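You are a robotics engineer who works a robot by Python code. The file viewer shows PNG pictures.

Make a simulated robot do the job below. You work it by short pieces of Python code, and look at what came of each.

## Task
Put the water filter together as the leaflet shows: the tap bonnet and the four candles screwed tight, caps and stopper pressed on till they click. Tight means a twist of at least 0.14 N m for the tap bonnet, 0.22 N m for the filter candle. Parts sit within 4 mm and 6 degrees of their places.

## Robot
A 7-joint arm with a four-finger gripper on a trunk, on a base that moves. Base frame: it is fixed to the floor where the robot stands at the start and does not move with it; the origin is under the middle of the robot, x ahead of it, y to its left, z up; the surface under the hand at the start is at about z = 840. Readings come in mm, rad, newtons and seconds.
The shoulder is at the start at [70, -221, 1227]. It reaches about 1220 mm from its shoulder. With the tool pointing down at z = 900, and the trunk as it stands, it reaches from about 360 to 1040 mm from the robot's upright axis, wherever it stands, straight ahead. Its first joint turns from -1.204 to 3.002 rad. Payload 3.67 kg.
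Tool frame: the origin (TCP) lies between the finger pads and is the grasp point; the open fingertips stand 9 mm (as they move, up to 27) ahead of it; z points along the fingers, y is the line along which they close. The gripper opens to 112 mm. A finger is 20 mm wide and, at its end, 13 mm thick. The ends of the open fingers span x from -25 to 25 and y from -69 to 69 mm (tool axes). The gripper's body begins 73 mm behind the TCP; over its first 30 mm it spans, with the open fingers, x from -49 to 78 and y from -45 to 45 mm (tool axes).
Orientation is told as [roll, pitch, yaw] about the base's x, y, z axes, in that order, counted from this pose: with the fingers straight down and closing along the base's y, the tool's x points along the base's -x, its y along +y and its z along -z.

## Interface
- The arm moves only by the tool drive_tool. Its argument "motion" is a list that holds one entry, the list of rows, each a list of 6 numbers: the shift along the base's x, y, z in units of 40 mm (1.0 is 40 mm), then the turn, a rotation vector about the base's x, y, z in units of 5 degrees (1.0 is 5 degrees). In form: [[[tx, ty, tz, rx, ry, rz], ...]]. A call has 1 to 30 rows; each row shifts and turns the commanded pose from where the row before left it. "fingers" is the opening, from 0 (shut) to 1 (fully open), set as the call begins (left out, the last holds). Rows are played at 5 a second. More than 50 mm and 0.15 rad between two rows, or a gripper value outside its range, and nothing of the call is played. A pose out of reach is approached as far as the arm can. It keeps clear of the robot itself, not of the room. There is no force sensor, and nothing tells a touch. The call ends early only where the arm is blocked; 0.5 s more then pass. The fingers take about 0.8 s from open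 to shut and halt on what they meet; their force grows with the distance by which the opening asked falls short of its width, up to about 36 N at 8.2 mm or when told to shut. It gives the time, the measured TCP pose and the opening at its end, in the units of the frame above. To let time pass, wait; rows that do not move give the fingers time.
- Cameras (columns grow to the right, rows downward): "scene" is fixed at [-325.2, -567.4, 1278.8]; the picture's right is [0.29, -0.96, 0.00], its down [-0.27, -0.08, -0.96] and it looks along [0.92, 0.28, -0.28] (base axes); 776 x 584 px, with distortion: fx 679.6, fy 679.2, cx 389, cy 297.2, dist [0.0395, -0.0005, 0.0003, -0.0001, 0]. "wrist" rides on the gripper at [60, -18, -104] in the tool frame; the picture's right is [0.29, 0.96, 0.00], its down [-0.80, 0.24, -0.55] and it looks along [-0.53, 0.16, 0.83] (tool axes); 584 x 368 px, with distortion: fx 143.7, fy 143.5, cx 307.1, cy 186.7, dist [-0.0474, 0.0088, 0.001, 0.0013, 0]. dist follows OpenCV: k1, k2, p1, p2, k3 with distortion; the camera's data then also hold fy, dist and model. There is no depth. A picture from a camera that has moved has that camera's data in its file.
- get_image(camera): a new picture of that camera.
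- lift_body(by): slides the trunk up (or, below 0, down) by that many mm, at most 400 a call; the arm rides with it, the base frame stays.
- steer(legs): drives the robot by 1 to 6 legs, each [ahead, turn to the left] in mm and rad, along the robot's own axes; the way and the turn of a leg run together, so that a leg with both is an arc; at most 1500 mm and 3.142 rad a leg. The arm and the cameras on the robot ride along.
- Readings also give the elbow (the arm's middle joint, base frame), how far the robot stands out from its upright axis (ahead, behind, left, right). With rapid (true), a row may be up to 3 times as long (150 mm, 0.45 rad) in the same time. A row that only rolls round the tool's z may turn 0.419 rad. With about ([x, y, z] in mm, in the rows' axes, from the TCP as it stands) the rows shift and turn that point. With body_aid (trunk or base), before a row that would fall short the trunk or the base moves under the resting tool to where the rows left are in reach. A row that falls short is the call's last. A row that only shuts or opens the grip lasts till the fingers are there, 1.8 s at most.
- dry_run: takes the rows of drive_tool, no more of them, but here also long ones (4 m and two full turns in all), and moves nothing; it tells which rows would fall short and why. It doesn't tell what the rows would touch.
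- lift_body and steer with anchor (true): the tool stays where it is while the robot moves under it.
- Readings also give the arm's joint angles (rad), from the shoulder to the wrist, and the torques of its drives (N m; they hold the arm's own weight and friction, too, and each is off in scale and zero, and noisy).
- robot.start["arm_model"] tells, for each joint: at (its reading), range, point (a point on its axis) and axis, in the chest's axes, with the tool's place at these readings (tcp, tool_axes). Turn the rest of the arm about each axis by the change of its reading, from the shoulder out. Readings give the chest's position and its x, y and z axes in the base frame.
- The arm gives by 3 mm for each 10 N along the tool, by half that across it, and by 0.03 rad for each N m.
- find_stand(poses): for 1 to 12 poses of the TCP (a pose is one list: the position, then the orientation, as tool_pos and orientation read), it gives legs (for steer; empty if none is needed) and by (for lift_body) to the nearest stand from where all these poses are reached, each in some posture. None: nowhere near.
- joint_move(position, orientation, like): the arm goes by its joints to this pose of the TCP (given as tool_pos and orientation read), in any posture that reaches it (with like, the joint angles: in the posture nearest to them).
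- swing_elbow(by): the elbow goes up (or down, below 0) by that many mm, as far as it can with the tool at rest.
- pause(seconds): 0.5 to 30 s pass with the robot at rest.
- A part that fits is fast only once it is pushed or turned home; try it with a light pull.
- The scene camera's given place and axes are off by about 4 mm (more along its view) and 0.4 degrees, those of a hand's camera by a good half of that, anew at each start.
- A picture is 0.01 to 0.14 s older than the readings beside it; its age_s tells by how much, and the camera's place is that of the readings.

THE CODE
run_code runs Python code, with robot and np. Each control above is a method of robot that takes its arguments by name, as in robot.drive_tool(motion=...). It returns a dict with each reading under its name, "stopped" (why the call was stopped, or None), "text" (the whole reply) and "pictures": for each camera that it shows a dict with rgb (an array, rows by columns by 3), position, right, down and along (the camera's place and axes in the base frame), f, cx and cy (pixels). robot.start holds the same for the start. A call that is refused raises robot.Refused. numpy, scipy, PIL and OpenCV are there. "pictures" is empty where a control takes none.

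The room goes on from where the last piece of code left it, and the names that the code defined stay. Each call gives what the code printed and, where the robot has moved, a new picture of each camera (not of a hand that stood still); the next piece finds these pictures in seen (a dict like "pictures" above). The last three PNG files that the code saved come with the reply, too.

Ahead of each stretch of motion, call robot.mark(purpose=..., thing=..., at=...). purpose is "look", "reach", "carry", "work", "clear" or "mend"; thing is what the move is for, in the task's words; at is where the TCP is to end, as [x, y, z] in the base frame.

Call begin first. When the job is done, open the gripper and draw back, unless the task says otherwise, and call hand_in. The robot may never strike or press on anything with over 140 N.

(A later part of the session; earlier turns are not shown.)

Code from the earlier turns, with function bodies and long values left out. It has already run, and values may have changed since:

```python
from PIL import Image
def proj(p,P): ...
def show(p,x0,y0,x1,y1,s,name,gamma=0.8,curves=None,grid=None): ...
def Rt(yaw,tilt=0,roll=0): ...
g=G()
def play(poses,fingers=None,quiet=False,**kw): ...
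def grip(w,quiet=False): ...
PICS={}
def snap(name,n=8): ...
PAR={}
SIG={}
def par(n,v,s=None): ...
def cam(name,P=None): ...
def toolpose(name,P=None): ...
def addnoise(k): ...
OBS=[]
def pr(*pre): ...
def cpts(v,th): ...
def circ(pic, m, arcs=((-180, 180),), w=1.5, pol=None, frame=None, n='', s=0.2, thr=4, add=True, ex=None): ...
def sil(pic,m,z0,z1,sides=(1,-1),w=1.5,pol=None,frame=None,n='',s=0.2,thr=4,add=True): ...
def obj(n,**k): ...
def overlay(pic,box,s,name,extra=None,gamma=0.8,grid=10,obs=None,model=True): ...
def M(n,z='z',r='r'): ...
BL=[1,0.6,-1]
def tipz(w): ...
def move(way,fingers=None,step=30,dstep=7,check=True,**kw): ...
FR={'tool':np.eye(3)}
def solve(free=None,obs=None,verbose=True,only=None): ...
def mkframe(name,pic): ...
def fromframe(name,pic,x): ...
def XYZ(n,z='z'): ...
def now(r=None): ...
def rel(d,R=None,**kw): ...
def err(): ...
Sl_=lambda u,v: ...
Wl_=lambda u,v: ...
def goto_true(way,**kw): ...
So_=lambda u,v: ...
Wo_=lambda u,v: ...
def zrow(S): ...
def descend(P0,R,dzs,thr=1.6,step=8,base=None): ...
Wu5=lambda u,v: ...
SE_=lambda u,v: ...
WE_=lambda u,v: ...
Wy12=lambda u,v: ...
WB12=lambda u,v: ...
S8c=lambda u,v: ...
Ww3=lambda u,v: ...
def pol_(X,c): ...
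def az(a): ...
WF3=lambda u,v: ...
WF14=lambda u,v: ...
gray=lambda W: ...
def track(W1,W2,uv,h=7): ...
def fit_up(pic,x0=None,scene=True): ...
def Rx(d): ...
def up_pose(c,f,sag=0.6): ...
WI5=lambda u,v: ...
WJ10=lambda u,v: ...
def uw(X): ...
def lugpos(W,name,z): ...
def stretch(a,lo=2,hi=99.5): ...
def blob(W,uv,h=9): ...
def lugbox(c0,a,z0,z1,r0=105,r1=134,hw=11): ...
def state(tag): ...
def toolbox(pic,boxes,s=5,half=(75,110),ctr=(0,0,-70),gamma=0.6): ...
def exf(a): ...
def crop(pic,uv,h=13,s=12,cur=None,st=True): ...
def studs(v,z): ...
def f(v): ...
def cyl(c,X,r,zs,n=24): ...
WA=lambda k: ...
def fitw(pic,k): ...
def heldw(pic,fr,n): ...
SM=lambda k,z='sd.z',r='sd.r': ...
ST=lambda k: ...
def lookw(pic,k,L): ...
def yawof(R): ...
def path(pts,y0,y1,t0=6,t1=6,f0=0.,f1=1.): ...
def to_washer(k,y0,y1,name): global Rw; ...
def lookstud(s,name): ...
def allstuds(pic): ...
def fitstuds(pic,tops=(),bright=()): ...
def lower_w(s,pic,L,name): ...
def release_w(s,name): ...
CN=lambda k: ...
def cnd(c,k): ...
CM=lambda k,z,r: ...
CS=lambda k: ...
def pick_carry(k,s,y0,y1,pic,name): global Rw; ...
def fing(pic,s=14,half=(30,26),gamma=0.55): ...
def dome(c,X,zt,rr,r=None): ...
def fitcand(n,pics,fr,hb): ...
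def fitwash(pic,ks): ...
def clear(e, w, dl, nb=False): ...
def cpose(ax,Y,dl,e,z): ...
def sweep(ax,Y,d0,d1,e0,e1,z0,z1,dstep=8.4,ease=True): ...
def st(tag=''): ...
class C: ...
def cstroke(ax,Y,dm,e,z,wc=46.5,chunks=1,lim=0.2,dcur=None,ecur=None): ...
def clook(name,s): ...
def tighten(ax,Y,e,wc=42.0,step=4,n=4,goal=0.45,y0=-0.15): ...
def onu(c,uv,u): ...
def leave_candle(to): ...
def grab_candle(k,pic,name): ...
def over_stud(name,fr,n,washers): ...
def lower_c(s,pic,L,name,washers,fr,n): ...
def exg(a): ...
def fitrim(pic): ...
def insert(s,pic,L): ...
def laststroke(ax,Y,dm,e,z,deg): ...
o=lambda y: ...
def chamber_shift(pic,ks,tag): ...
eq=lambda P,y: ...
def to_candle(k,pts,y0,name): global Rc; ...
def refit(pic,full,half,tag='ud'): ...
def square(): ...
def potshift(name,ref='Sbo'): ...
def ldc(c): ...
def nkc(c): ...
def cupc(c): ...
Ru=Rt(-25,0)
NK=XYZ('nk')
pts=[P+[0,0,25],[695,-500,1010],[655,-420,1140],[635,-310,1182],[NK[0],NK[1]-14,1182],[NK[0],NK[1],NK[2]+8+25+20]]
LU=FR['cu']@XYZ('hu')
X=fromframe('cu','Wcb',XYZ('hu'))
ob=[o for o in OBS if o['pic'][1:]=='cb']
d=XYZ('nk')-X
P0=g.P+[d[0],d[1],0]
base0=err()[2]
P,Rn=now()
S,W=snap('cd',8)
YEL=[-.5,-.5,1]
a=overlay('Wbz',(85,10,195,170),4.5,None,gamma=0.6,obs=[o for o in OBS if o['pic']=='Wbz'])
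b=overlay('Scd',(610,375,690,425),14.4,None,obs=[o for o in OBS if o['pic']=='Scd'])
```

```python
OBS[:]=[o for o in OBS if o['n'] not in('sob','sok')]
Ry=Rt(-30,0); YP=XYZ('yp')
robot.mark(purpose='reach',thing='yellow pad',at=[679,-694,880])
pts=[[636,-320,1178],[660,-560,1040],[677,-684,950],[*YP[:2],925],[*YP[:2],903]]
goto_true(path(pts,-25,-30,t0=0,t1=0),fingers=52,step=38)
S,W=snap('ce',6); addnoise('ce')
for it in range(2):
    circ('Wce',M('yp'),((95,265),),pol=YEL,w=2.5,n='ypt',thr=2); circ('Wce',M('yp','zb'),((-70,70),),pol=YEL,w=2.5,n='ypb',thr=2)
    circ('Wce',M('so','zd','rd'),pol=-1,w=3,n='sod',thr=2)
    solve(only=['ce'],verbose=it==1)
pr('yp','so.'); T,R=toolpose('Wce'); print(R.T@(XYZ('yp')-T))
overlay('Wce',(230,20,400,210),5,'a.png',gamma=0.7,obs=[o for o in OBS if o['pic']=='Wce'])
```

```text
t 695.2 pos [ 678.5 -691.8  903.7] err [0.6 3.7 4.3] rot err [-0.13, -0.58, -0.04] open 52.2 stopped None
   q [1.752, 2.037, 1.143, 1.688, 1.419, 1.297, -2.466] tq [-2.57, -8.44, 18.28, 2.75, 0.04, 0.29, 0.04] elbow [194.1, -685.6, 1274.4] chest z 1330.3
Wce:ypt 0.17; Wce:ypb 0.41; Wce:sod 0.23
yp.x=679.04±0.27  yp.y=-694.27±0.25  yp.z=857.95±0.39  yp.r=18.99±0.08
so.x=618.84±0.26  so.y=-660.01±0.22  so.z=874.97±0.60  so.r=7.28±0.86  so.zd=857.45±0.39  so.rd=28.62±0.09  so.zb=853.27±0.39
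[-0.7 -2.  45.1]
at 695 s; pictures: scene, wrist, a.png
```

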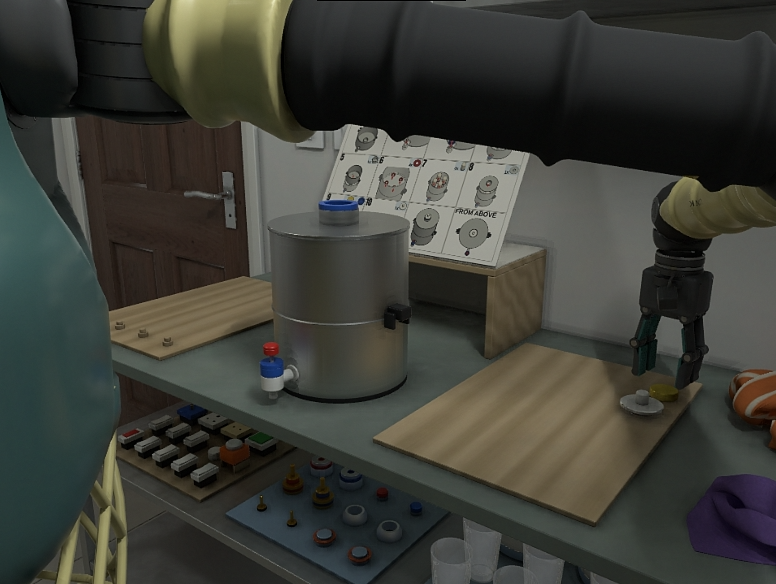

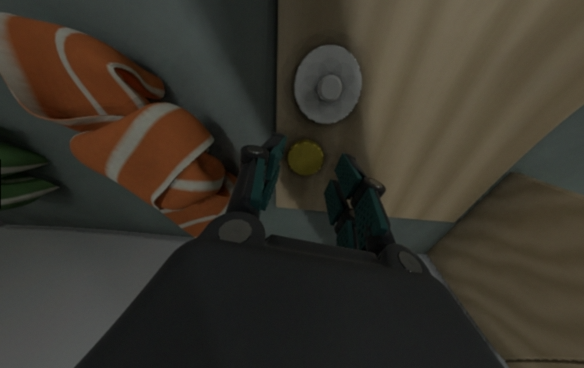

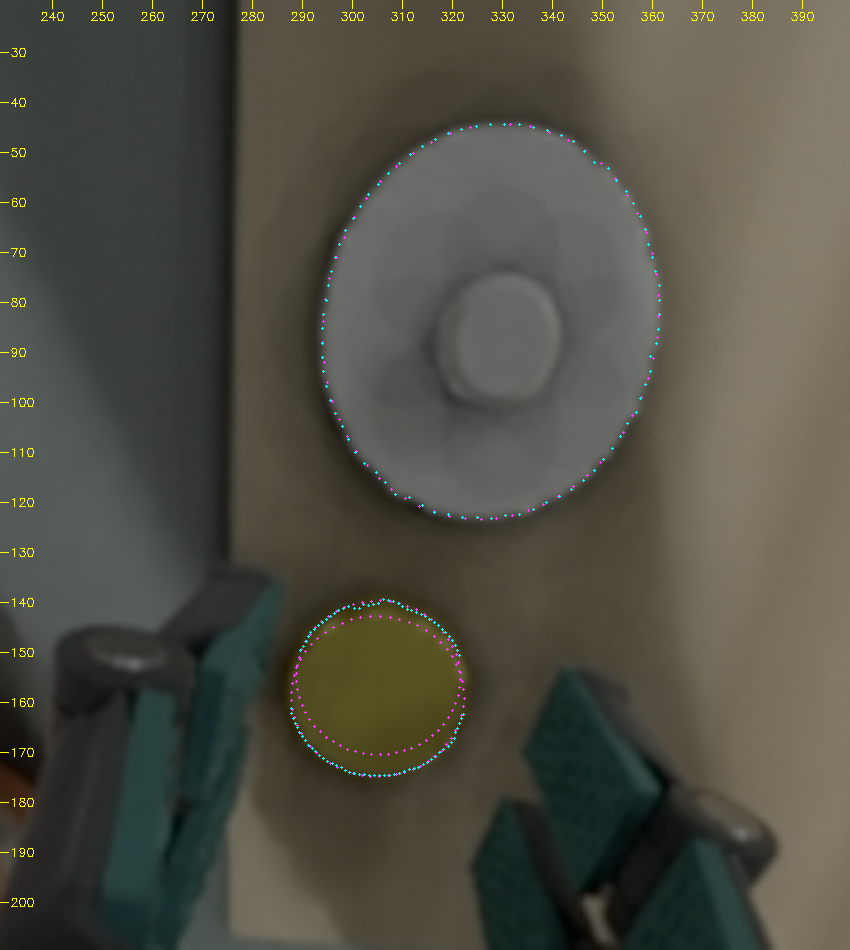

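```python
YP=XYZ('yp'); tgt=np.r_[YP[:2],YP[2]-5.2+26.9]
T,R=toolpose('Wce'); d=tgt-T+[0,0.6,0.7]; print(d)
move([(g.P+[d[0],d[1],-10],g.R),(g.P+d,g.R)],step=14,quiet=True)
P,Rn=now(); e=tgt-P; print('left',e)
if abs(e[2])>1.6 or np.hypot(*e[:2])>2.5: rel(e,quiet=True)
r=grip(33.2)
if not 34<r['opening']<40: raise RuntimeError('grip')
S,W=snap('cf',4); addnoise('cf'); T,R=toolpose('Wcf'); LY=R.T@(YP-T); print('pad top in tool',LY)
CQ=XYZ('cq')
robot.mark(purpose='carry',thing='yellow pad',at=[627,-203,1148])
P=now()[0]
pts=[P+[0,0,25],[668,-610,1010],[645,-430,1150],[632,-310,1182],[CQ[0],CQ[1]-14,1182],[CQ[0],CQ[1],CQ[2]+7+11.4+LY[2]]]
goto_true([(p,Ry) for p in pts],step=36)
S,W=snap('cg',8); addnoise('cg'); mkframe('yp','Wcg'); obj('hy',x=0,y=0,z=-LY[2])
for it in range(3):
    circ('Wcg',['hy.x','hy.y','hy.z','yp.r'],((130,230),),pol=YEL,w=2,n='hyt',thr=2,frame='yp')
    circ('Wcg',['hy.x','hy.y',('hy.z',-11.2),'yp.r'],((-60,60),),pol=YEL,w=2,n='hyb',thr=2,frame='yp')
    circ('Scg',['hy.x','hy.y',('hy.z',-11.2),'yp.r'],((-70,70),),pol=YEL,w=2.5,n='hyb',thr=2,frame='yp')
    sil('Scg',['hy.x','hy.y','yp.r'],PAR['hy.z']-10.5,PAR['hy.z']-6,sides=(-1,),pol=YEL,w=2.5,n='hys',thr=2,frame='yp')
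    circ('Wcg',['cq.x','cq.y',('cq.z',-6.0),'cup.r'],((-70,70),),pol=BL,w=2,n='cqo',thr=2)
    circ('Wcg',M('nk','zl','r')[:3]+['ld.r'],pol=None,w=2,n='nkl',thr=3,s=0.3,ex=lambda a:(a[:,1]>135))
    solve(only=['cg'],verbose=it==2)
LY=FR['yp']@XYZ('hy'); X=fromframe('yp','Wcg',XYZ('hy')); print(LY,'pad top',X,'cup',XYZ('cq')); pr('ncgp')
ob=[o for o in OBS if o['pic'][1:]=='cg']
a=overlay('Wcg',(265,115,350,195),9,None,gamma=0.6,obs=ob); b=overlay('Scg',(305,165,375,225),12,None,obs=ob)
Image.fromarray(np.hstack([a[:720],b[:720]])).save('a.png')
```

```text
[  0.1  -1.6 -22.7]
left [0.1 1.  0.3]
t 697.5 pos [ 678.8 -694.8  879.5] err [0.8 2.3 2.8] rot err [-0.18, -0.55, -0.27] open 38.5 stopped None
   q [1.759, 2.018, 1.086, 1.655, 1.421, 1.246, -2.471] tq [-3.47, -7.84, 17.81, 2.79, -0.12, 0.56, 0.0] elbow [202.5, -686.9, 1277.2] chest z 1332.0
pad top in tool [ 0.3  0.6 21.6]
t 702.5 pos [ 627.7 -202.1 1160.7] err [1.5 3.1 3.4] rot err [0.17, -0.17, -0.22] open 38.5 stopped None
   q [1.794, 1.604, 1.485, 2.316, 1.656, 1.676, -1.442] tq [14.73, -7.12, 16.13, 0.17, 0.16, 0.44, 0.01] elbow [405.8, -626.3, 1327.0] chest z 1327.5
Wcg:hyt 0.17; Wcg:hyb 0.76; Scg:hyb 0.78; Scg:hys 0.26; Wcg:cqo 0.34; Wcg:nkl 0.15
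[ 1.3  0.1 20.7] pad top [ 626.9 -201.8 1139.4] cup [ 627.1 -203.3 1120.2]
ncgp0=0.18±0.27  ncgp1=-0.45±0.20  ncgp2=-0.54±0.31
at 702 s; pictures: scene, wrist, a.png
```

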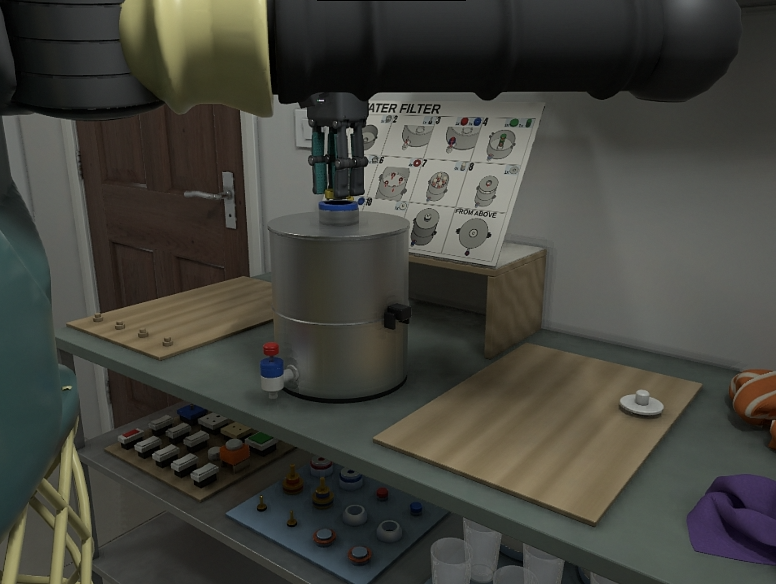

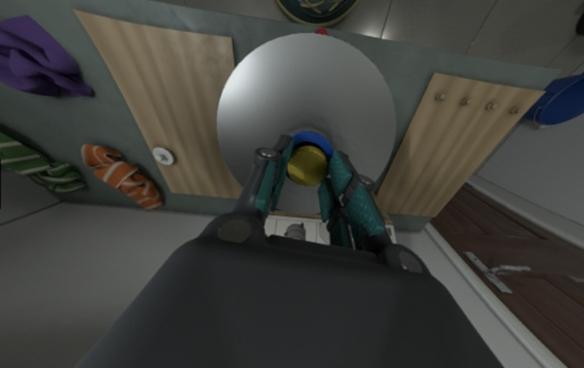

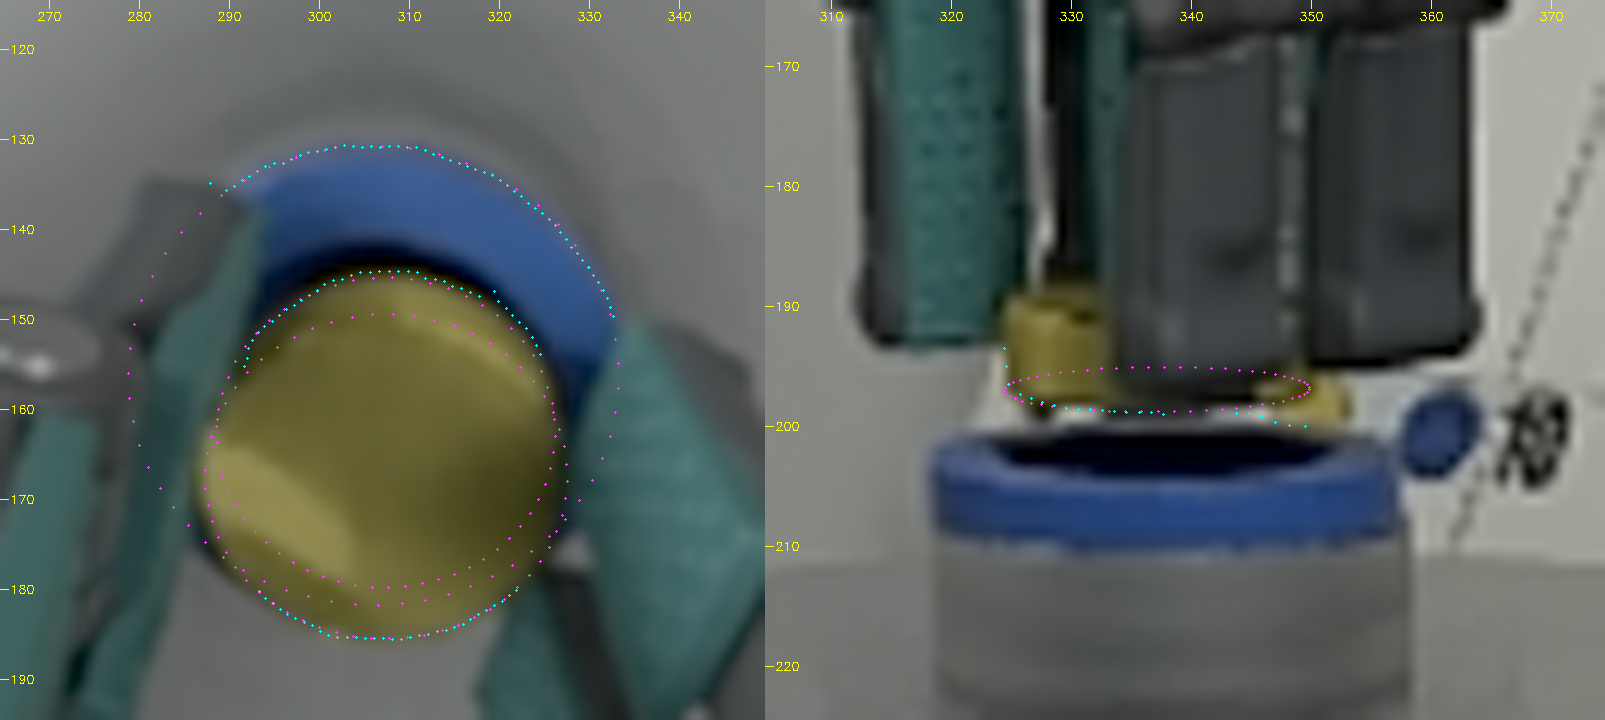

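```python
P0=g.P+[-0.2,-1.3,0]; base0=err()[2]
rr=descend(P0,g.R,[-7,-12.3],thr=1.7,step=6,base=base0)
P,Rn=now(); print('pad top',P+Rn@LY)
S,W=snap('ch',8); addnoise('ch')
a=show(W,265,115,350,195,9,None,gamma=0.6); b=show(S,305,165,375,225,12,None,gamma=0.6)
Image.fromarray(np.hstack([a[:720],b[:720]])).save('a.png')
```

```text
-7 pos [ 628.  -203.8 1152.6] err [2.  2.7 2.3] give -1.1 rot [0.23, -0.15, -0.2] tq [13.8, -5.93, 16.14, 0.3, 0.09, 0.39, 0.12] 38.5 None
-12.3 pos [ 626.8 -204.6 1148.5] err [0.8 1.9 3.5] give 0.1 rot [0.1, -0.12, -0.17] tq [13.4, -6.48, 15.47, 0.14, -0.01, 0.35, -0.08] 38.5 None
pad top [ 625.8 -203.8 1127.8]
at 705 s; pictures: scene, wrist, a.png
```

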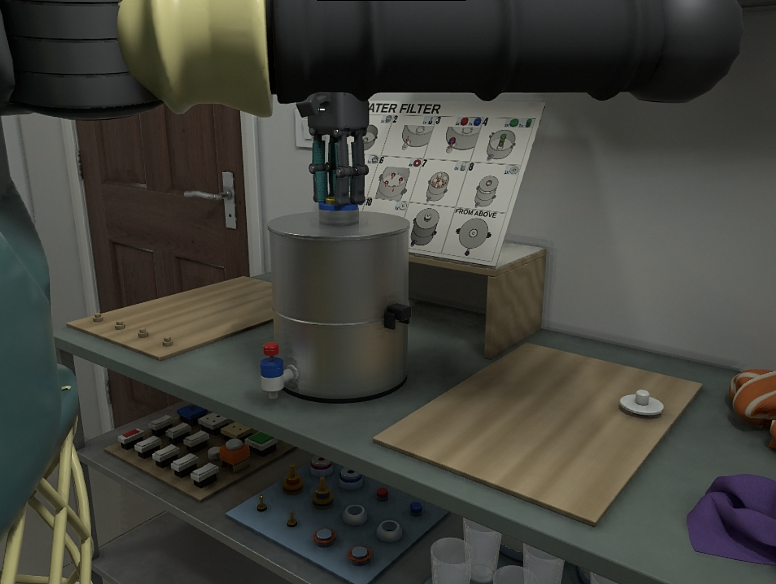

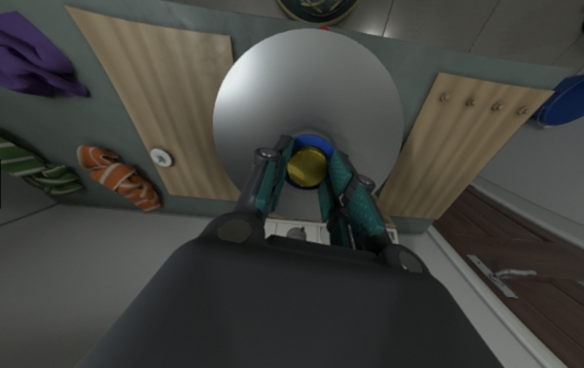

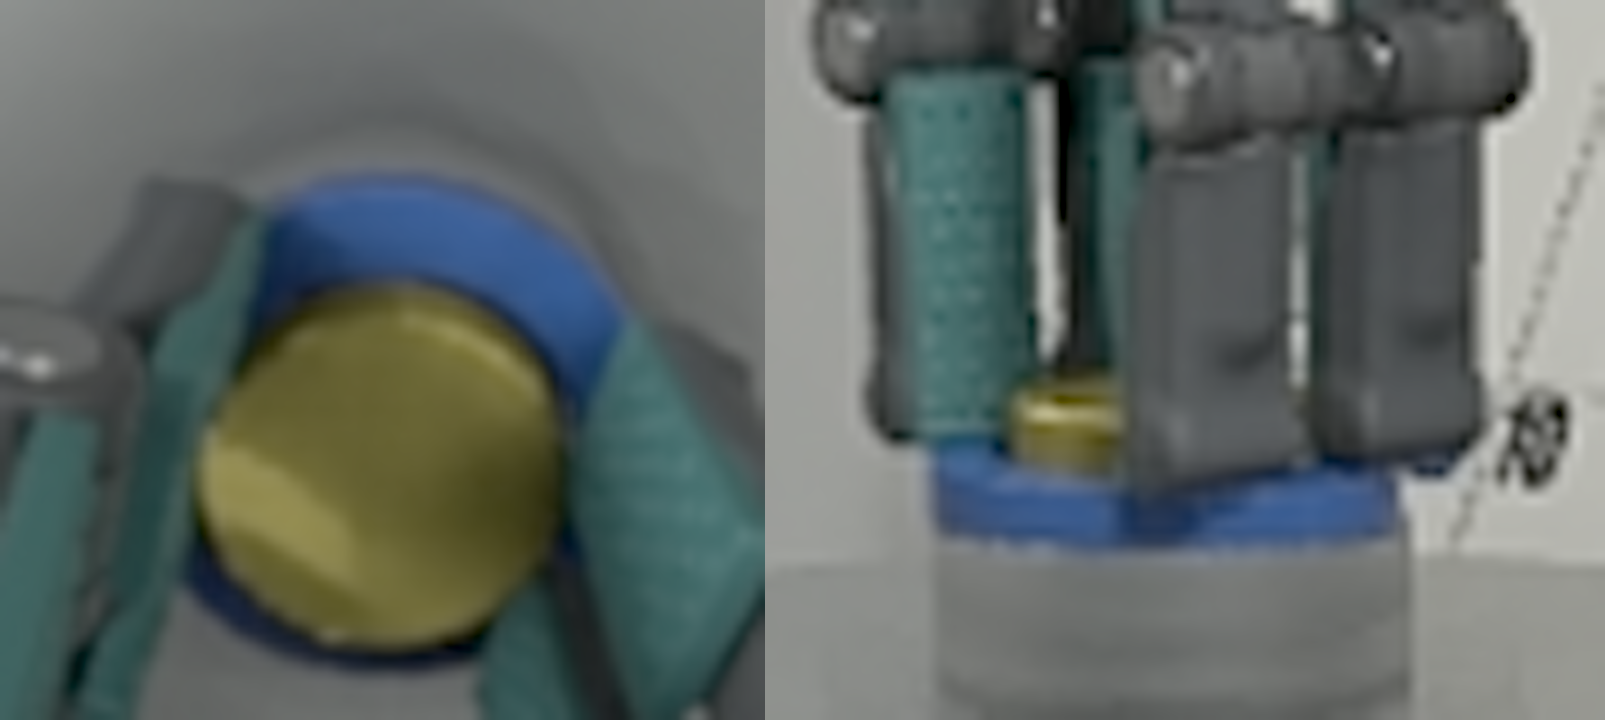

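```python
robot.mark(purpose='clear',thing='yellow pad',at=[630,-210,1180])
play([(g.P,g.R)]*3+[(g.P+d,g.R) for d in ([0,0,6],[1,-2,18],[3,-5,30])],46)
S,W=snap('ci',8); addnoise('ci'); c=cam('Wci'); CQ=XYZ('cq')
a=show(W,265,110,350,190,9,None,gamma=0.6,curves=cyl(c,CQ,19.6,[1108],n=40)+cyl(c,CQ,21.06,[0,1120.2],n=40)[1:]); b=show(S,305,170,375,230,12,None,gamma=0.7)
Image.fromarray(np.hstack([a[:720],b[:720]])).save('a.png')
```

```text
t 706.4 pos [ 629.8 -209.4 1177.9] err [0.8 2.1 3. ] rot err [0.16, -0.16, -0.17] open 45.5 stopped None
   q [1.824, 1.613, 1.497, 2.302, 1.681, 1.709, -1.459] tq [12.67, -8.8, 16.57, 0.17, -0.13, 0.51, -0.1] elbow [403.5, -630.0, 1328.5] chest z 1327.5
at 706 s; pictures: scene, wrist, a.png
```

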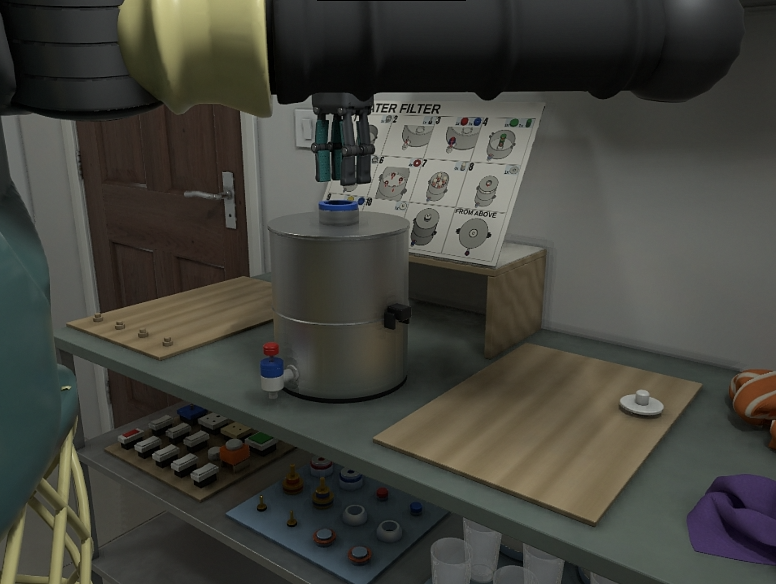

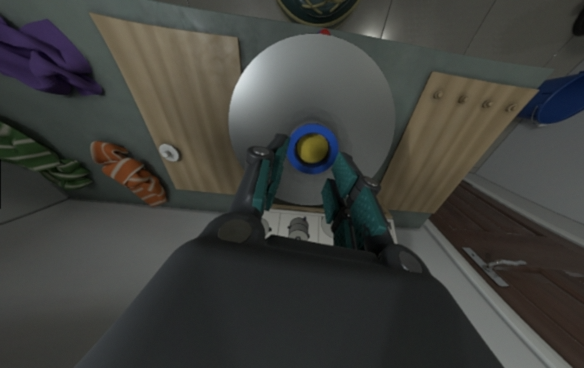

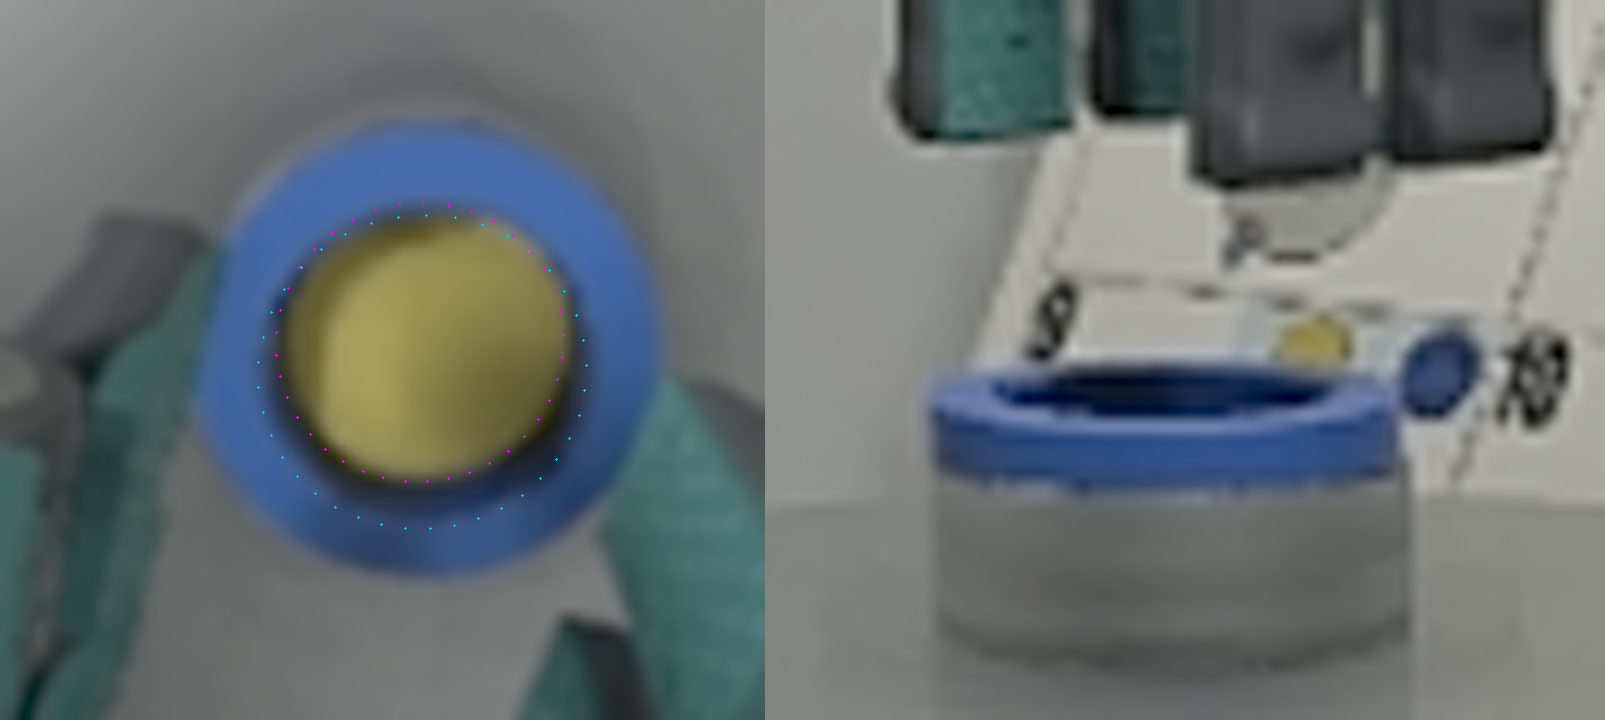

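```python
obj('yq',x=627.1,y=-203.3,z=1108.5); par('yq.r',19.7,0.3)
for it in range(3):
    o=circ('Wci',M('yq'),((70,290),),pol=-1,w=2,n='yq',thr=2,add=False); o2=circ('Wci',['cq.x','cq.y','cq.z','cup.r'],((120,240),),pol=BL,w=2,n='cqo',thr=2)
    circ('Wci',M('nk','zl','r')[:3]+['ld.r'],pol=None,w=2,n='nkl',thr=3,s=0.3,ex=lambda a:(a[:,1]>135))
    if it==0: solve(verbose=False)
    SIG['yq.x']=SIG['yq.y']=0.8; solve(free=['yq.x','yq.y','yq.z','yq.r'],obs=[o],verbose=it==2)
pr('yq','cq')
SO=np.array([PAR['so.x'],PAR['so.y']]); Rs=Rt(-30,0)
robot.mark(purpose='reach',thing='stopper',at=[619,-660,886])
pts=[[628,-320,1176],[622,-540,1040],[619,-650,960],[*SO,935],[*SO,915]]
goto_true([(p,Rs) for p in pts],fingers=34,step=38)
S,W=snap('cj',6); addnoise('cj')
for it in range(2):
    circ('Wcj',M('so','zd','rd'),pol=-1,w=2.5,n='sod',thr=2,ex=lambda a:(a[:,1]>136)&((a[:,0]<297)|(a[:,0]>320)))
    solve(only=['cj'],verbose=it==1)
pr('so.'); T,R=toolpose('Wcj'); SO=np.array([PAR['so.x'],PAR['so.y']]); print(R.T@(np.r_[SO,PAR['so.zd']]-T))
overlay('Wcj',(260,110,360,200),8,'a.png',gamma=0.7,obs=[o for o in OBS if o['pic']=='Wcj'],extra=cyl(cam('Wcj'),SO,9.5,[873.5,857.5],n=30))
```

```text
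Wci:yq 0.21
yq.x=628.14±0.65  yq.y=-202.88±0.15  yq.z=1106.55±1.79  yq.r=19.27±0.22
cq.x=626.93±0.27  cq.y=-203.21±0.18  cq.z=1120.16±0.35
t 710.8 pos [ 617.  -656.9  917.4] err [-1.   5.3  5.4] rot err [-0.06, -0.3, -0.19] open 33.6 stopped None
   q [1.74, 2.143, 1.168, 1.845, 1.382, 1.335, -2.414] tq [-5.77, -7.06, 17.42, 3.17, 0.1, 0.23, -0.02] elbow [138.3, -685.1, 1267.7] chest z 1329.3
Wcj:sod 0.27
so.x=618.69±0.24  so.y=-659.98±0.21  so.z=874.97±0.60  so.r=7.28±0.86  so.zd=857.26±0.39  so.rd=28.83±0.08  so.zb=853.27±0.39
[-1.9 -2.  59.9]
at 711 s; pictures: scene, wrist, a.png
```

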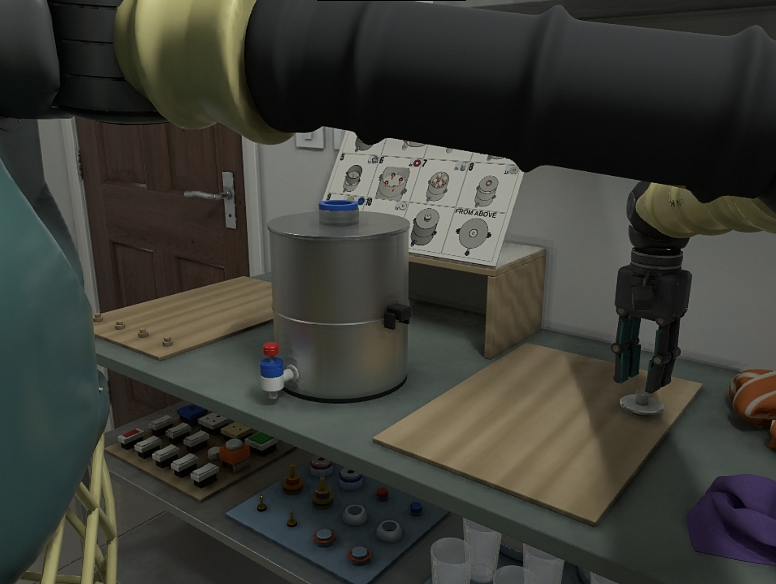

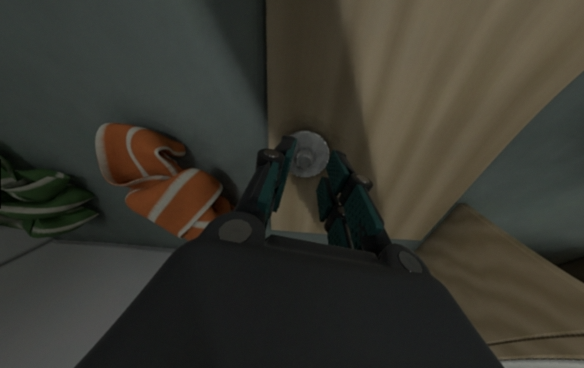

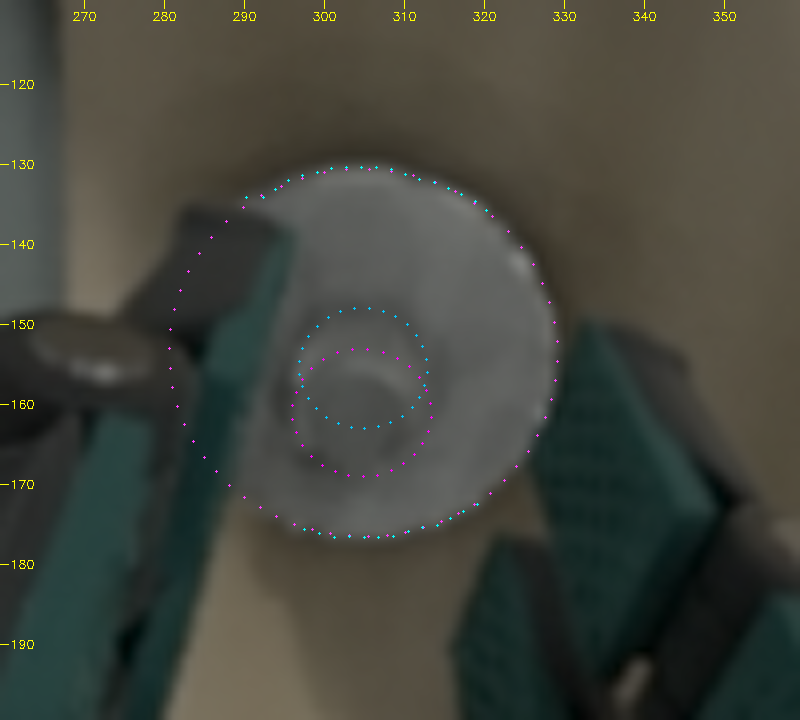

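```python
tgt=np.r_[SO,886.2]
T,R=toolpose('Wcj'); d=tgt-T; print(d)
rel([d[0]*.4,d[1]*.4,-17],step=14,quiet=True)
P,Rn=now(); e=tgt-P; print('left',e,err())
rel(e,step=8,quiet=True); print(now()[0])
r=grip(8)
S,W=snap('ck',6); addnoise('ck'); T,R=toolpose('Wck'); LS=R.T@(np.r_[SO,PAR['so.zd']]-T); print('disc top in tool',LS,'tip',tipz(r['opening']))
a=show(W,265,125,350,205,9,None,gamma=0.6,curves=cyl(cam('Wck'),SO,28.8,[857.3],n=50)); b=show(S,610,375,680,425,14.4,None,gamma=0.7)
Image.fromarray(np.hstack([a[:720],b[:720]])).save('a.png')
```

```text
[  0.9  -2.8 -30.9]
left [ -0.2   1.4 -13.2] [0.4 1.9 4.4]
[ 618.8 -659.9  887. ]
t 714.0 pos [ 619.3 -659.   887.2] err [1.1 2.9 5.3] rot err [0.46, -0.42, -0.06] open 15.5 stopped None
   q [1.763, 2.115, 1.082, 1.77, 1.398, 1.264, -2.452] tq [-6.55, -7.06, 16.35, 2.03, -0.44, 0.16, -0.05] elbow [155.2, -687.0, 1263.1] chest z 1328.7
disc top in tool [ 0.1 -1.5 29.9] tip 26.448199416047068
at 714 s; pictures: scene, wrist, a.png
```

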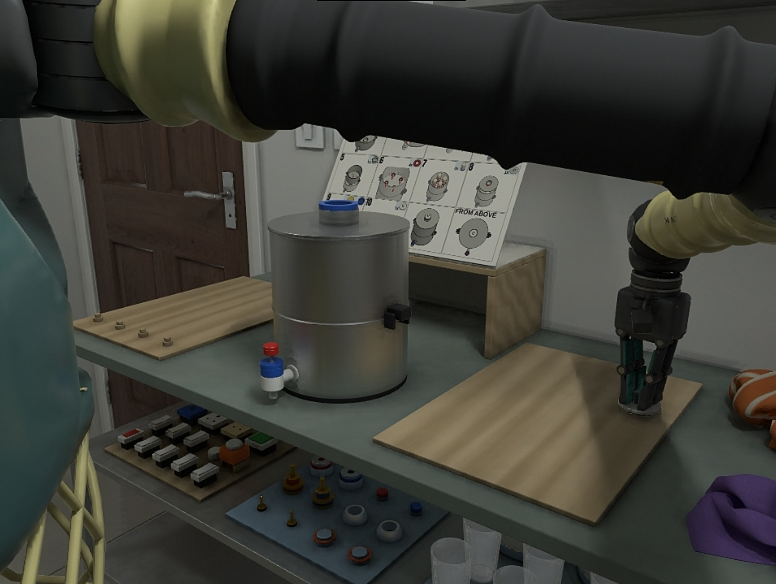

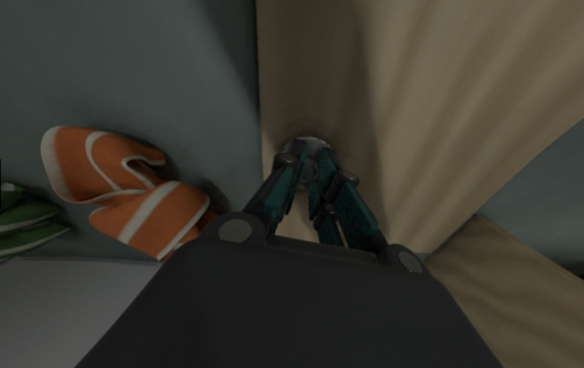

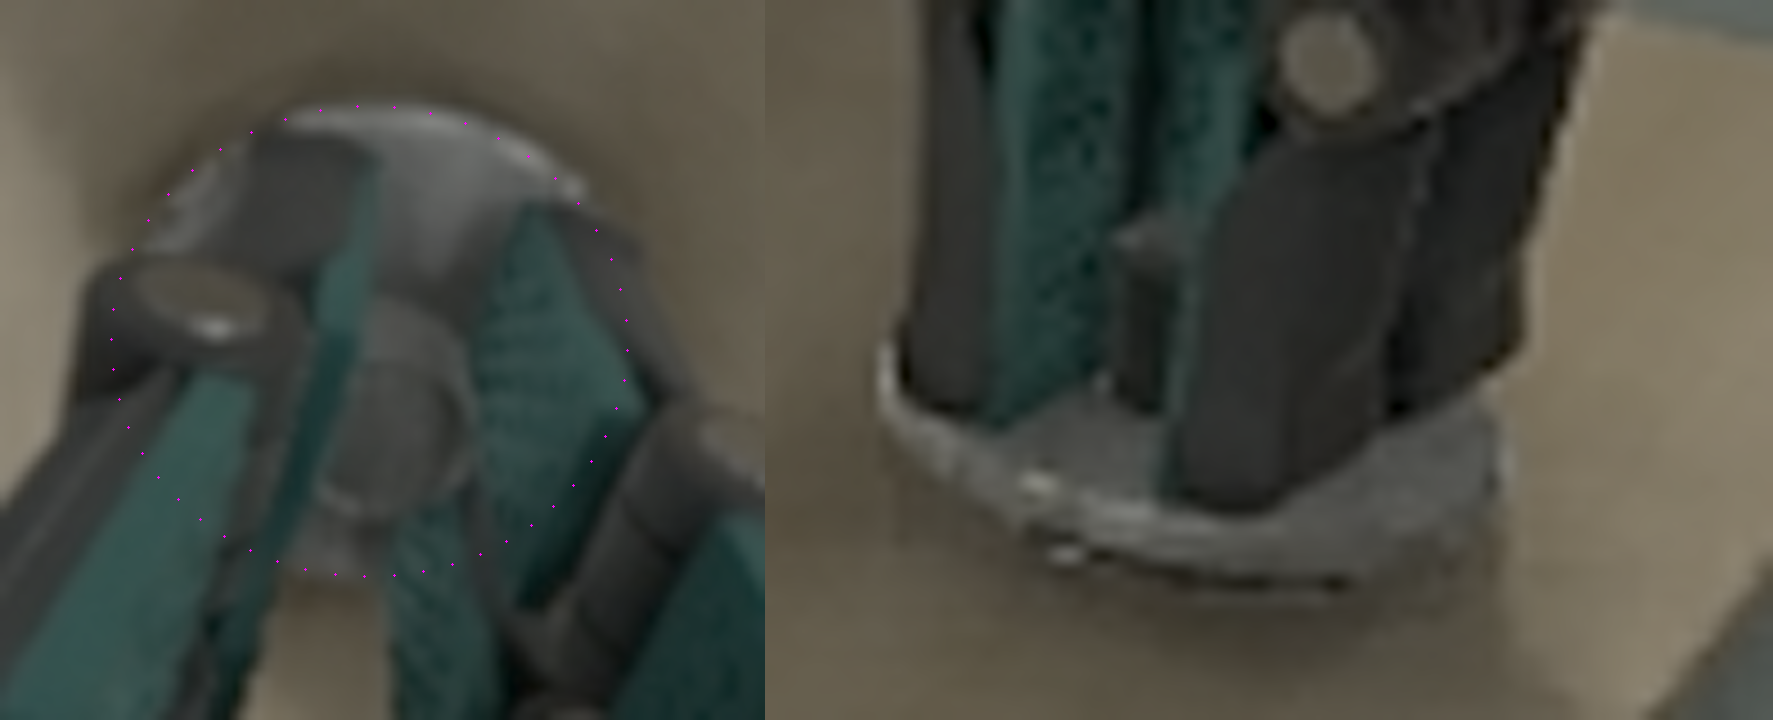

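```python
import inspect
print(g.P, now(), XYZ('cq'))
```

```text
[ 618.3 -661.9  881.8] (array([ 619.3, -659. ,  887.2]), array([[-0.9,  0.5,  0. ],
       [ 0.5,  0.9,  0. ],
       [-0. ,  0. , -1. ]])) [ 627.  -203.2 1120.1]
at 714 s; pictures: none, as the robot has not moved
```

```python
CQ=XYZ('cq'); P,_=now()
way=[(P+[0,0,25],Rs),([625,-590,1010],Rs),([630,-430,1150],Rs),([630,-310,1185],Rs),([CQ[0],CQ[1]-14,1185],Rs),([CQ[0],CQ[1],1172],Rs)]
robot.mark(purpose="carry",thing="white stopper",at=[float(CQ[0]),float(CQ[1]),1154.0])
r=goto_true(way,step=36)
print(now(),err(),r['opening'],r['stopped'])
s,w=snap('cl',8); addnoise('cl')
show(s,280,120,400,250,7,'a.png',grid=10)
show(w,200,80,440,320,4,'b.png',grid=20)
```

```text
t 718.8 pos [ 627.  -204.2 1169.3] err [1.1 1.9 2.6] rot err [0.14, -0.26, -0.13] open 15.1 stopped None
   q [1.845, 1.609, 1.449, 2.316, 1.663, 1.686, -1.447] tq [12.85, -7.67, 15.81, -0.11, 0.03, 0.22, -0.05] elbow [408.0, -626.8, 1333.1] chest z 1331.3
(array([ 627. , -204.2, 1169.3]), array([[-0.9,  0.5,  0. ],
       [ 0.5,  0.9,  0. ],
       [-0. ,  0. , -1. ]])) [1.1 1.9 2.6] 15.1 None
at 719 s; pictures: scene, wrist, a.png, b.png
```

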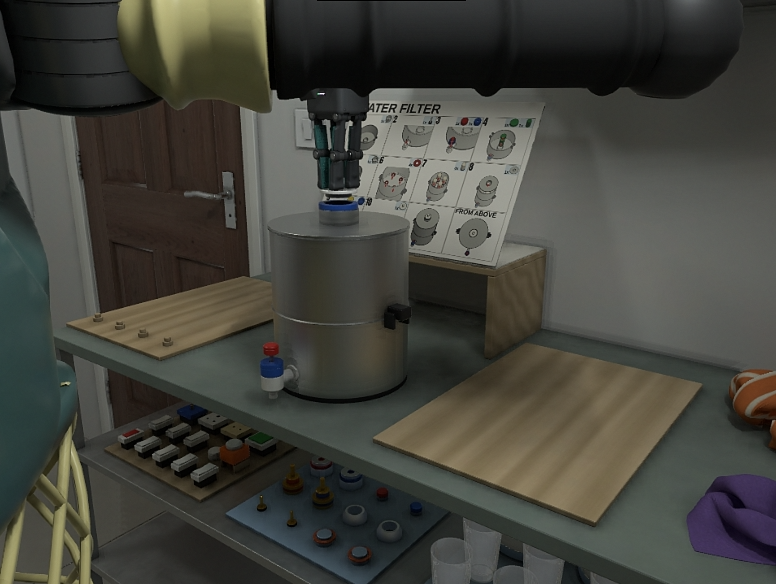

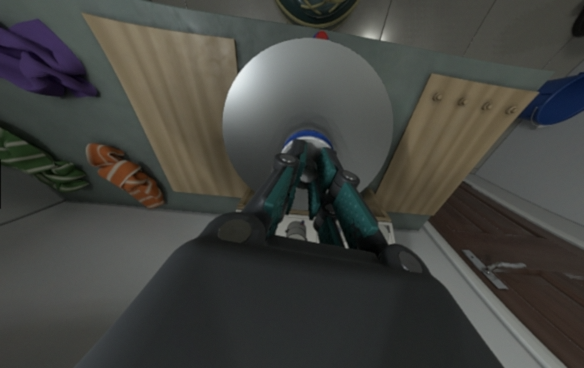

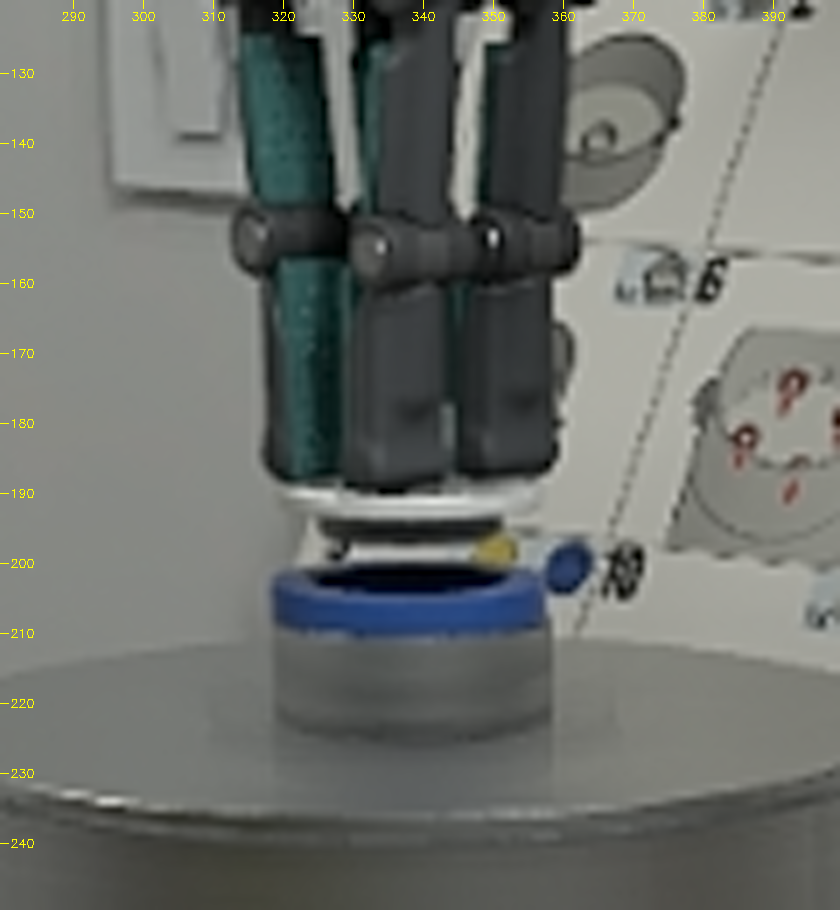

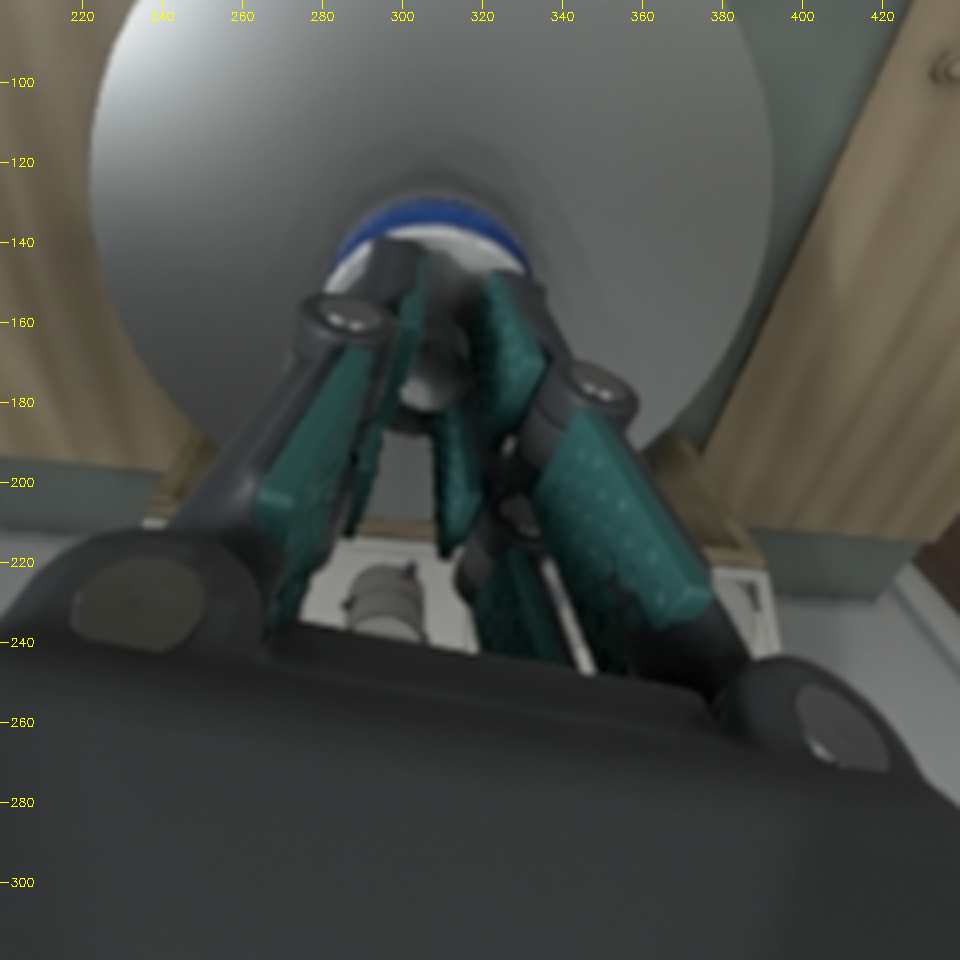

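```python
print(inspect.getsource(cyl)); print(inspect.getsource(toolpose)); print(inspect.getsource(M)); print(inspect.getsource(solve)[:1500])
print([k for k in PAR if k.startswith(('cq','nk','ld','zl','sp','st'))])
o=circ('Wcl',M('nk','zl','r')[:3]+['ld.r'],arcs=((-110,110),),w=2.5,n='lid')
solve(only=['cl'])
print(toolpose('Wcl'))
```

```text
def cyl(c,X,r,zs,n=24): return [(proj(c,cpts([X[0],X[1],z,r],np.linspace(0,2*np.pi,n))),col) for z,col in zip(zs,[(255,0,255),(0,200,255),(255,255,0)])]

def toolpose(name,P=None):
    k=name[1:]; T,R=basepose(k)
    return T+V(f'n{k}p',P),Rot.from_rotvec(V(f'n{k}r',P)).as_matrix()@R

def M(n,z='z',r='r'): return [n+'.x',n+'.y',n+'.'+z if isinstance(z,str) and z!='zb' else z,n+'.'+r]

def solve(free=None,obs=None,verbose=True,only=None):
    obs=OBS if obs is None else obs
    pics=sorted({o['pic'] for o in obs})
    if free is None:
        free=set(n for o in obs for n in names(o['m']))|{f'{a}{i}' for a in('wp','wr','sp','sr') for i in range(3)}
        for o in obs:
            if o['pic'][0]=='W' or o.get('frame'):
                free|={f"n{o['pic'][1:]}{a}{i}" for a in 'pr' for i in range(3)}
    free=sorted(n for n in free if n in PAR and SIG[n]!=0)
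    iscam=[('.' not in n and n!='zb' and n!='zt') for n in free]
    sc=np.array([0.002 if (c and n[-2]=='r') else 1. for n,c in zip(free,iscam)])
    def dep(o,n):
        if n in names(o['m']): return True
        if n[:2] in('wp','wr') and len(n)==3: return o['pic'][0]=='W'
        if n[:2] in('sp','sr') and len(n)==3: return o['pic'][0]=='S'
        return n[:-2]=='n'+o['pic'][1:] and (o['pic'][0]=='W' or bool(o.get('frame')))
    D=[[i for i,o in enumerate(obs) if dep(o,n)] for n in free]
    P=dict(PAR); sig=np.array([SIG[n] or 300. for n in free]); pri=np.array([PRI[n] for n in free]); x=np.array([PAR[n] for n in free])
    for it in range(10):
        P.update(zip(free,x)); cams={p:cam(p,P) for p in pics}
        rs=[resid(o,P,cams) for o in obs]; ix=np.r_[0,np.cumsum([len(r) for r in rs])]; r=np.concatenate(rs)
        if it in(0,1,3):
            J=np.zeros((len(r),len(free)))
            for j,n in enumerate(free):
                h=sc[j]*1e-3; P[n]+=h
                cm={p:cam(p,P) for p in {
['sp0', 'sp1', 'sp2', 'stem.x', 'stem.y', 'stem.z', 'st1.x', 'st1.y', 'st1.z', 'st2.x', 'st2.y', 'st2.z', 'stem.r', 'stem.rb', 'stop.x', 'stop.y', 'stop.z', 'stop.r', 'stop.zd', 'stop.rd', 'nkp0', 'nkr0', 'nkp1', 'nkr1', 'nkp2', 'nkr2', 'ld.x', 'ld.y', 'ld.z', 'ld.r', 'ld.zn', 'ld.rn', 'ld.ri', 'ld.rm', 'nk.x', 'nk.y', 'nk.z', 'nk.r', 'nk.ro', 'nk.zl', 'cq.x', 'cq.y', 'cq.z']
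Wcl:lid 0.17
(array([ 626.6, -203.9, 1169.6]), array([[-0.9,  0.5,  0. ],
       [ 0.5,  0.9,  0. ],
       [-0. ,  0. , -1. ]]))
at 719 s; pictures: none, as the robot has not moved
```

```python
np.set_printoptions(precision=2,suppress=True)
T,Rr=toolpose('Wcl'); CQ=XYZ('cq')
def tcirc(z,r,n=60,off=(0,0)):
    t=np.linspace(0,2*np.pi,n); return T+(Rr@np.stack([off[0]+r*np.cos(t),off[1]+r*np.sin(t),np.full(n,z)])).T
cw=cam('Wcl'); cs=cam('Scl')
cur=lambda c:[(proj(c,tcirc(29.9,28.8)),(255,0,255)),(proj(c,tcirc(40.6,20.0)),(255,255,0)),(proj(c,cpts([CQ[0],CQ[1],CQ[2],30],np.linspace(0,6.283,60))),(0,255,255)),(proj(c,cpts([CQ[0],CQ[1],CQ[2],21.06],np.linspace(0,6.283,40))),(0,255,0))]
show(PICS['Wcl'],270,115,345,185,12,'a.png',curves=cur(cw),grid=10)
show(PICS['Scl'],305,178,372,230,14,'b.png',curves=cur(cs),grid=10)
show(PICS['Scl'],305,178,372,230,14,'c.png',grid=10)
print(T,Rr, 'plug bottom centre',T+Rr@[0,0,40.6],CQ)
```

```text
[ 626.6  -203.94 1169.64] [[-0.86  0.5   0.  ]
 [ 0.5   0.86  0.  ]
 [-0.    0.   -1.  ]] plug bottom centre [ 626.77 -203.83 1129.04] [ 627.01 -203.22 1120.13]
at 719 s; pictures: a.png, b.png, c.png
```

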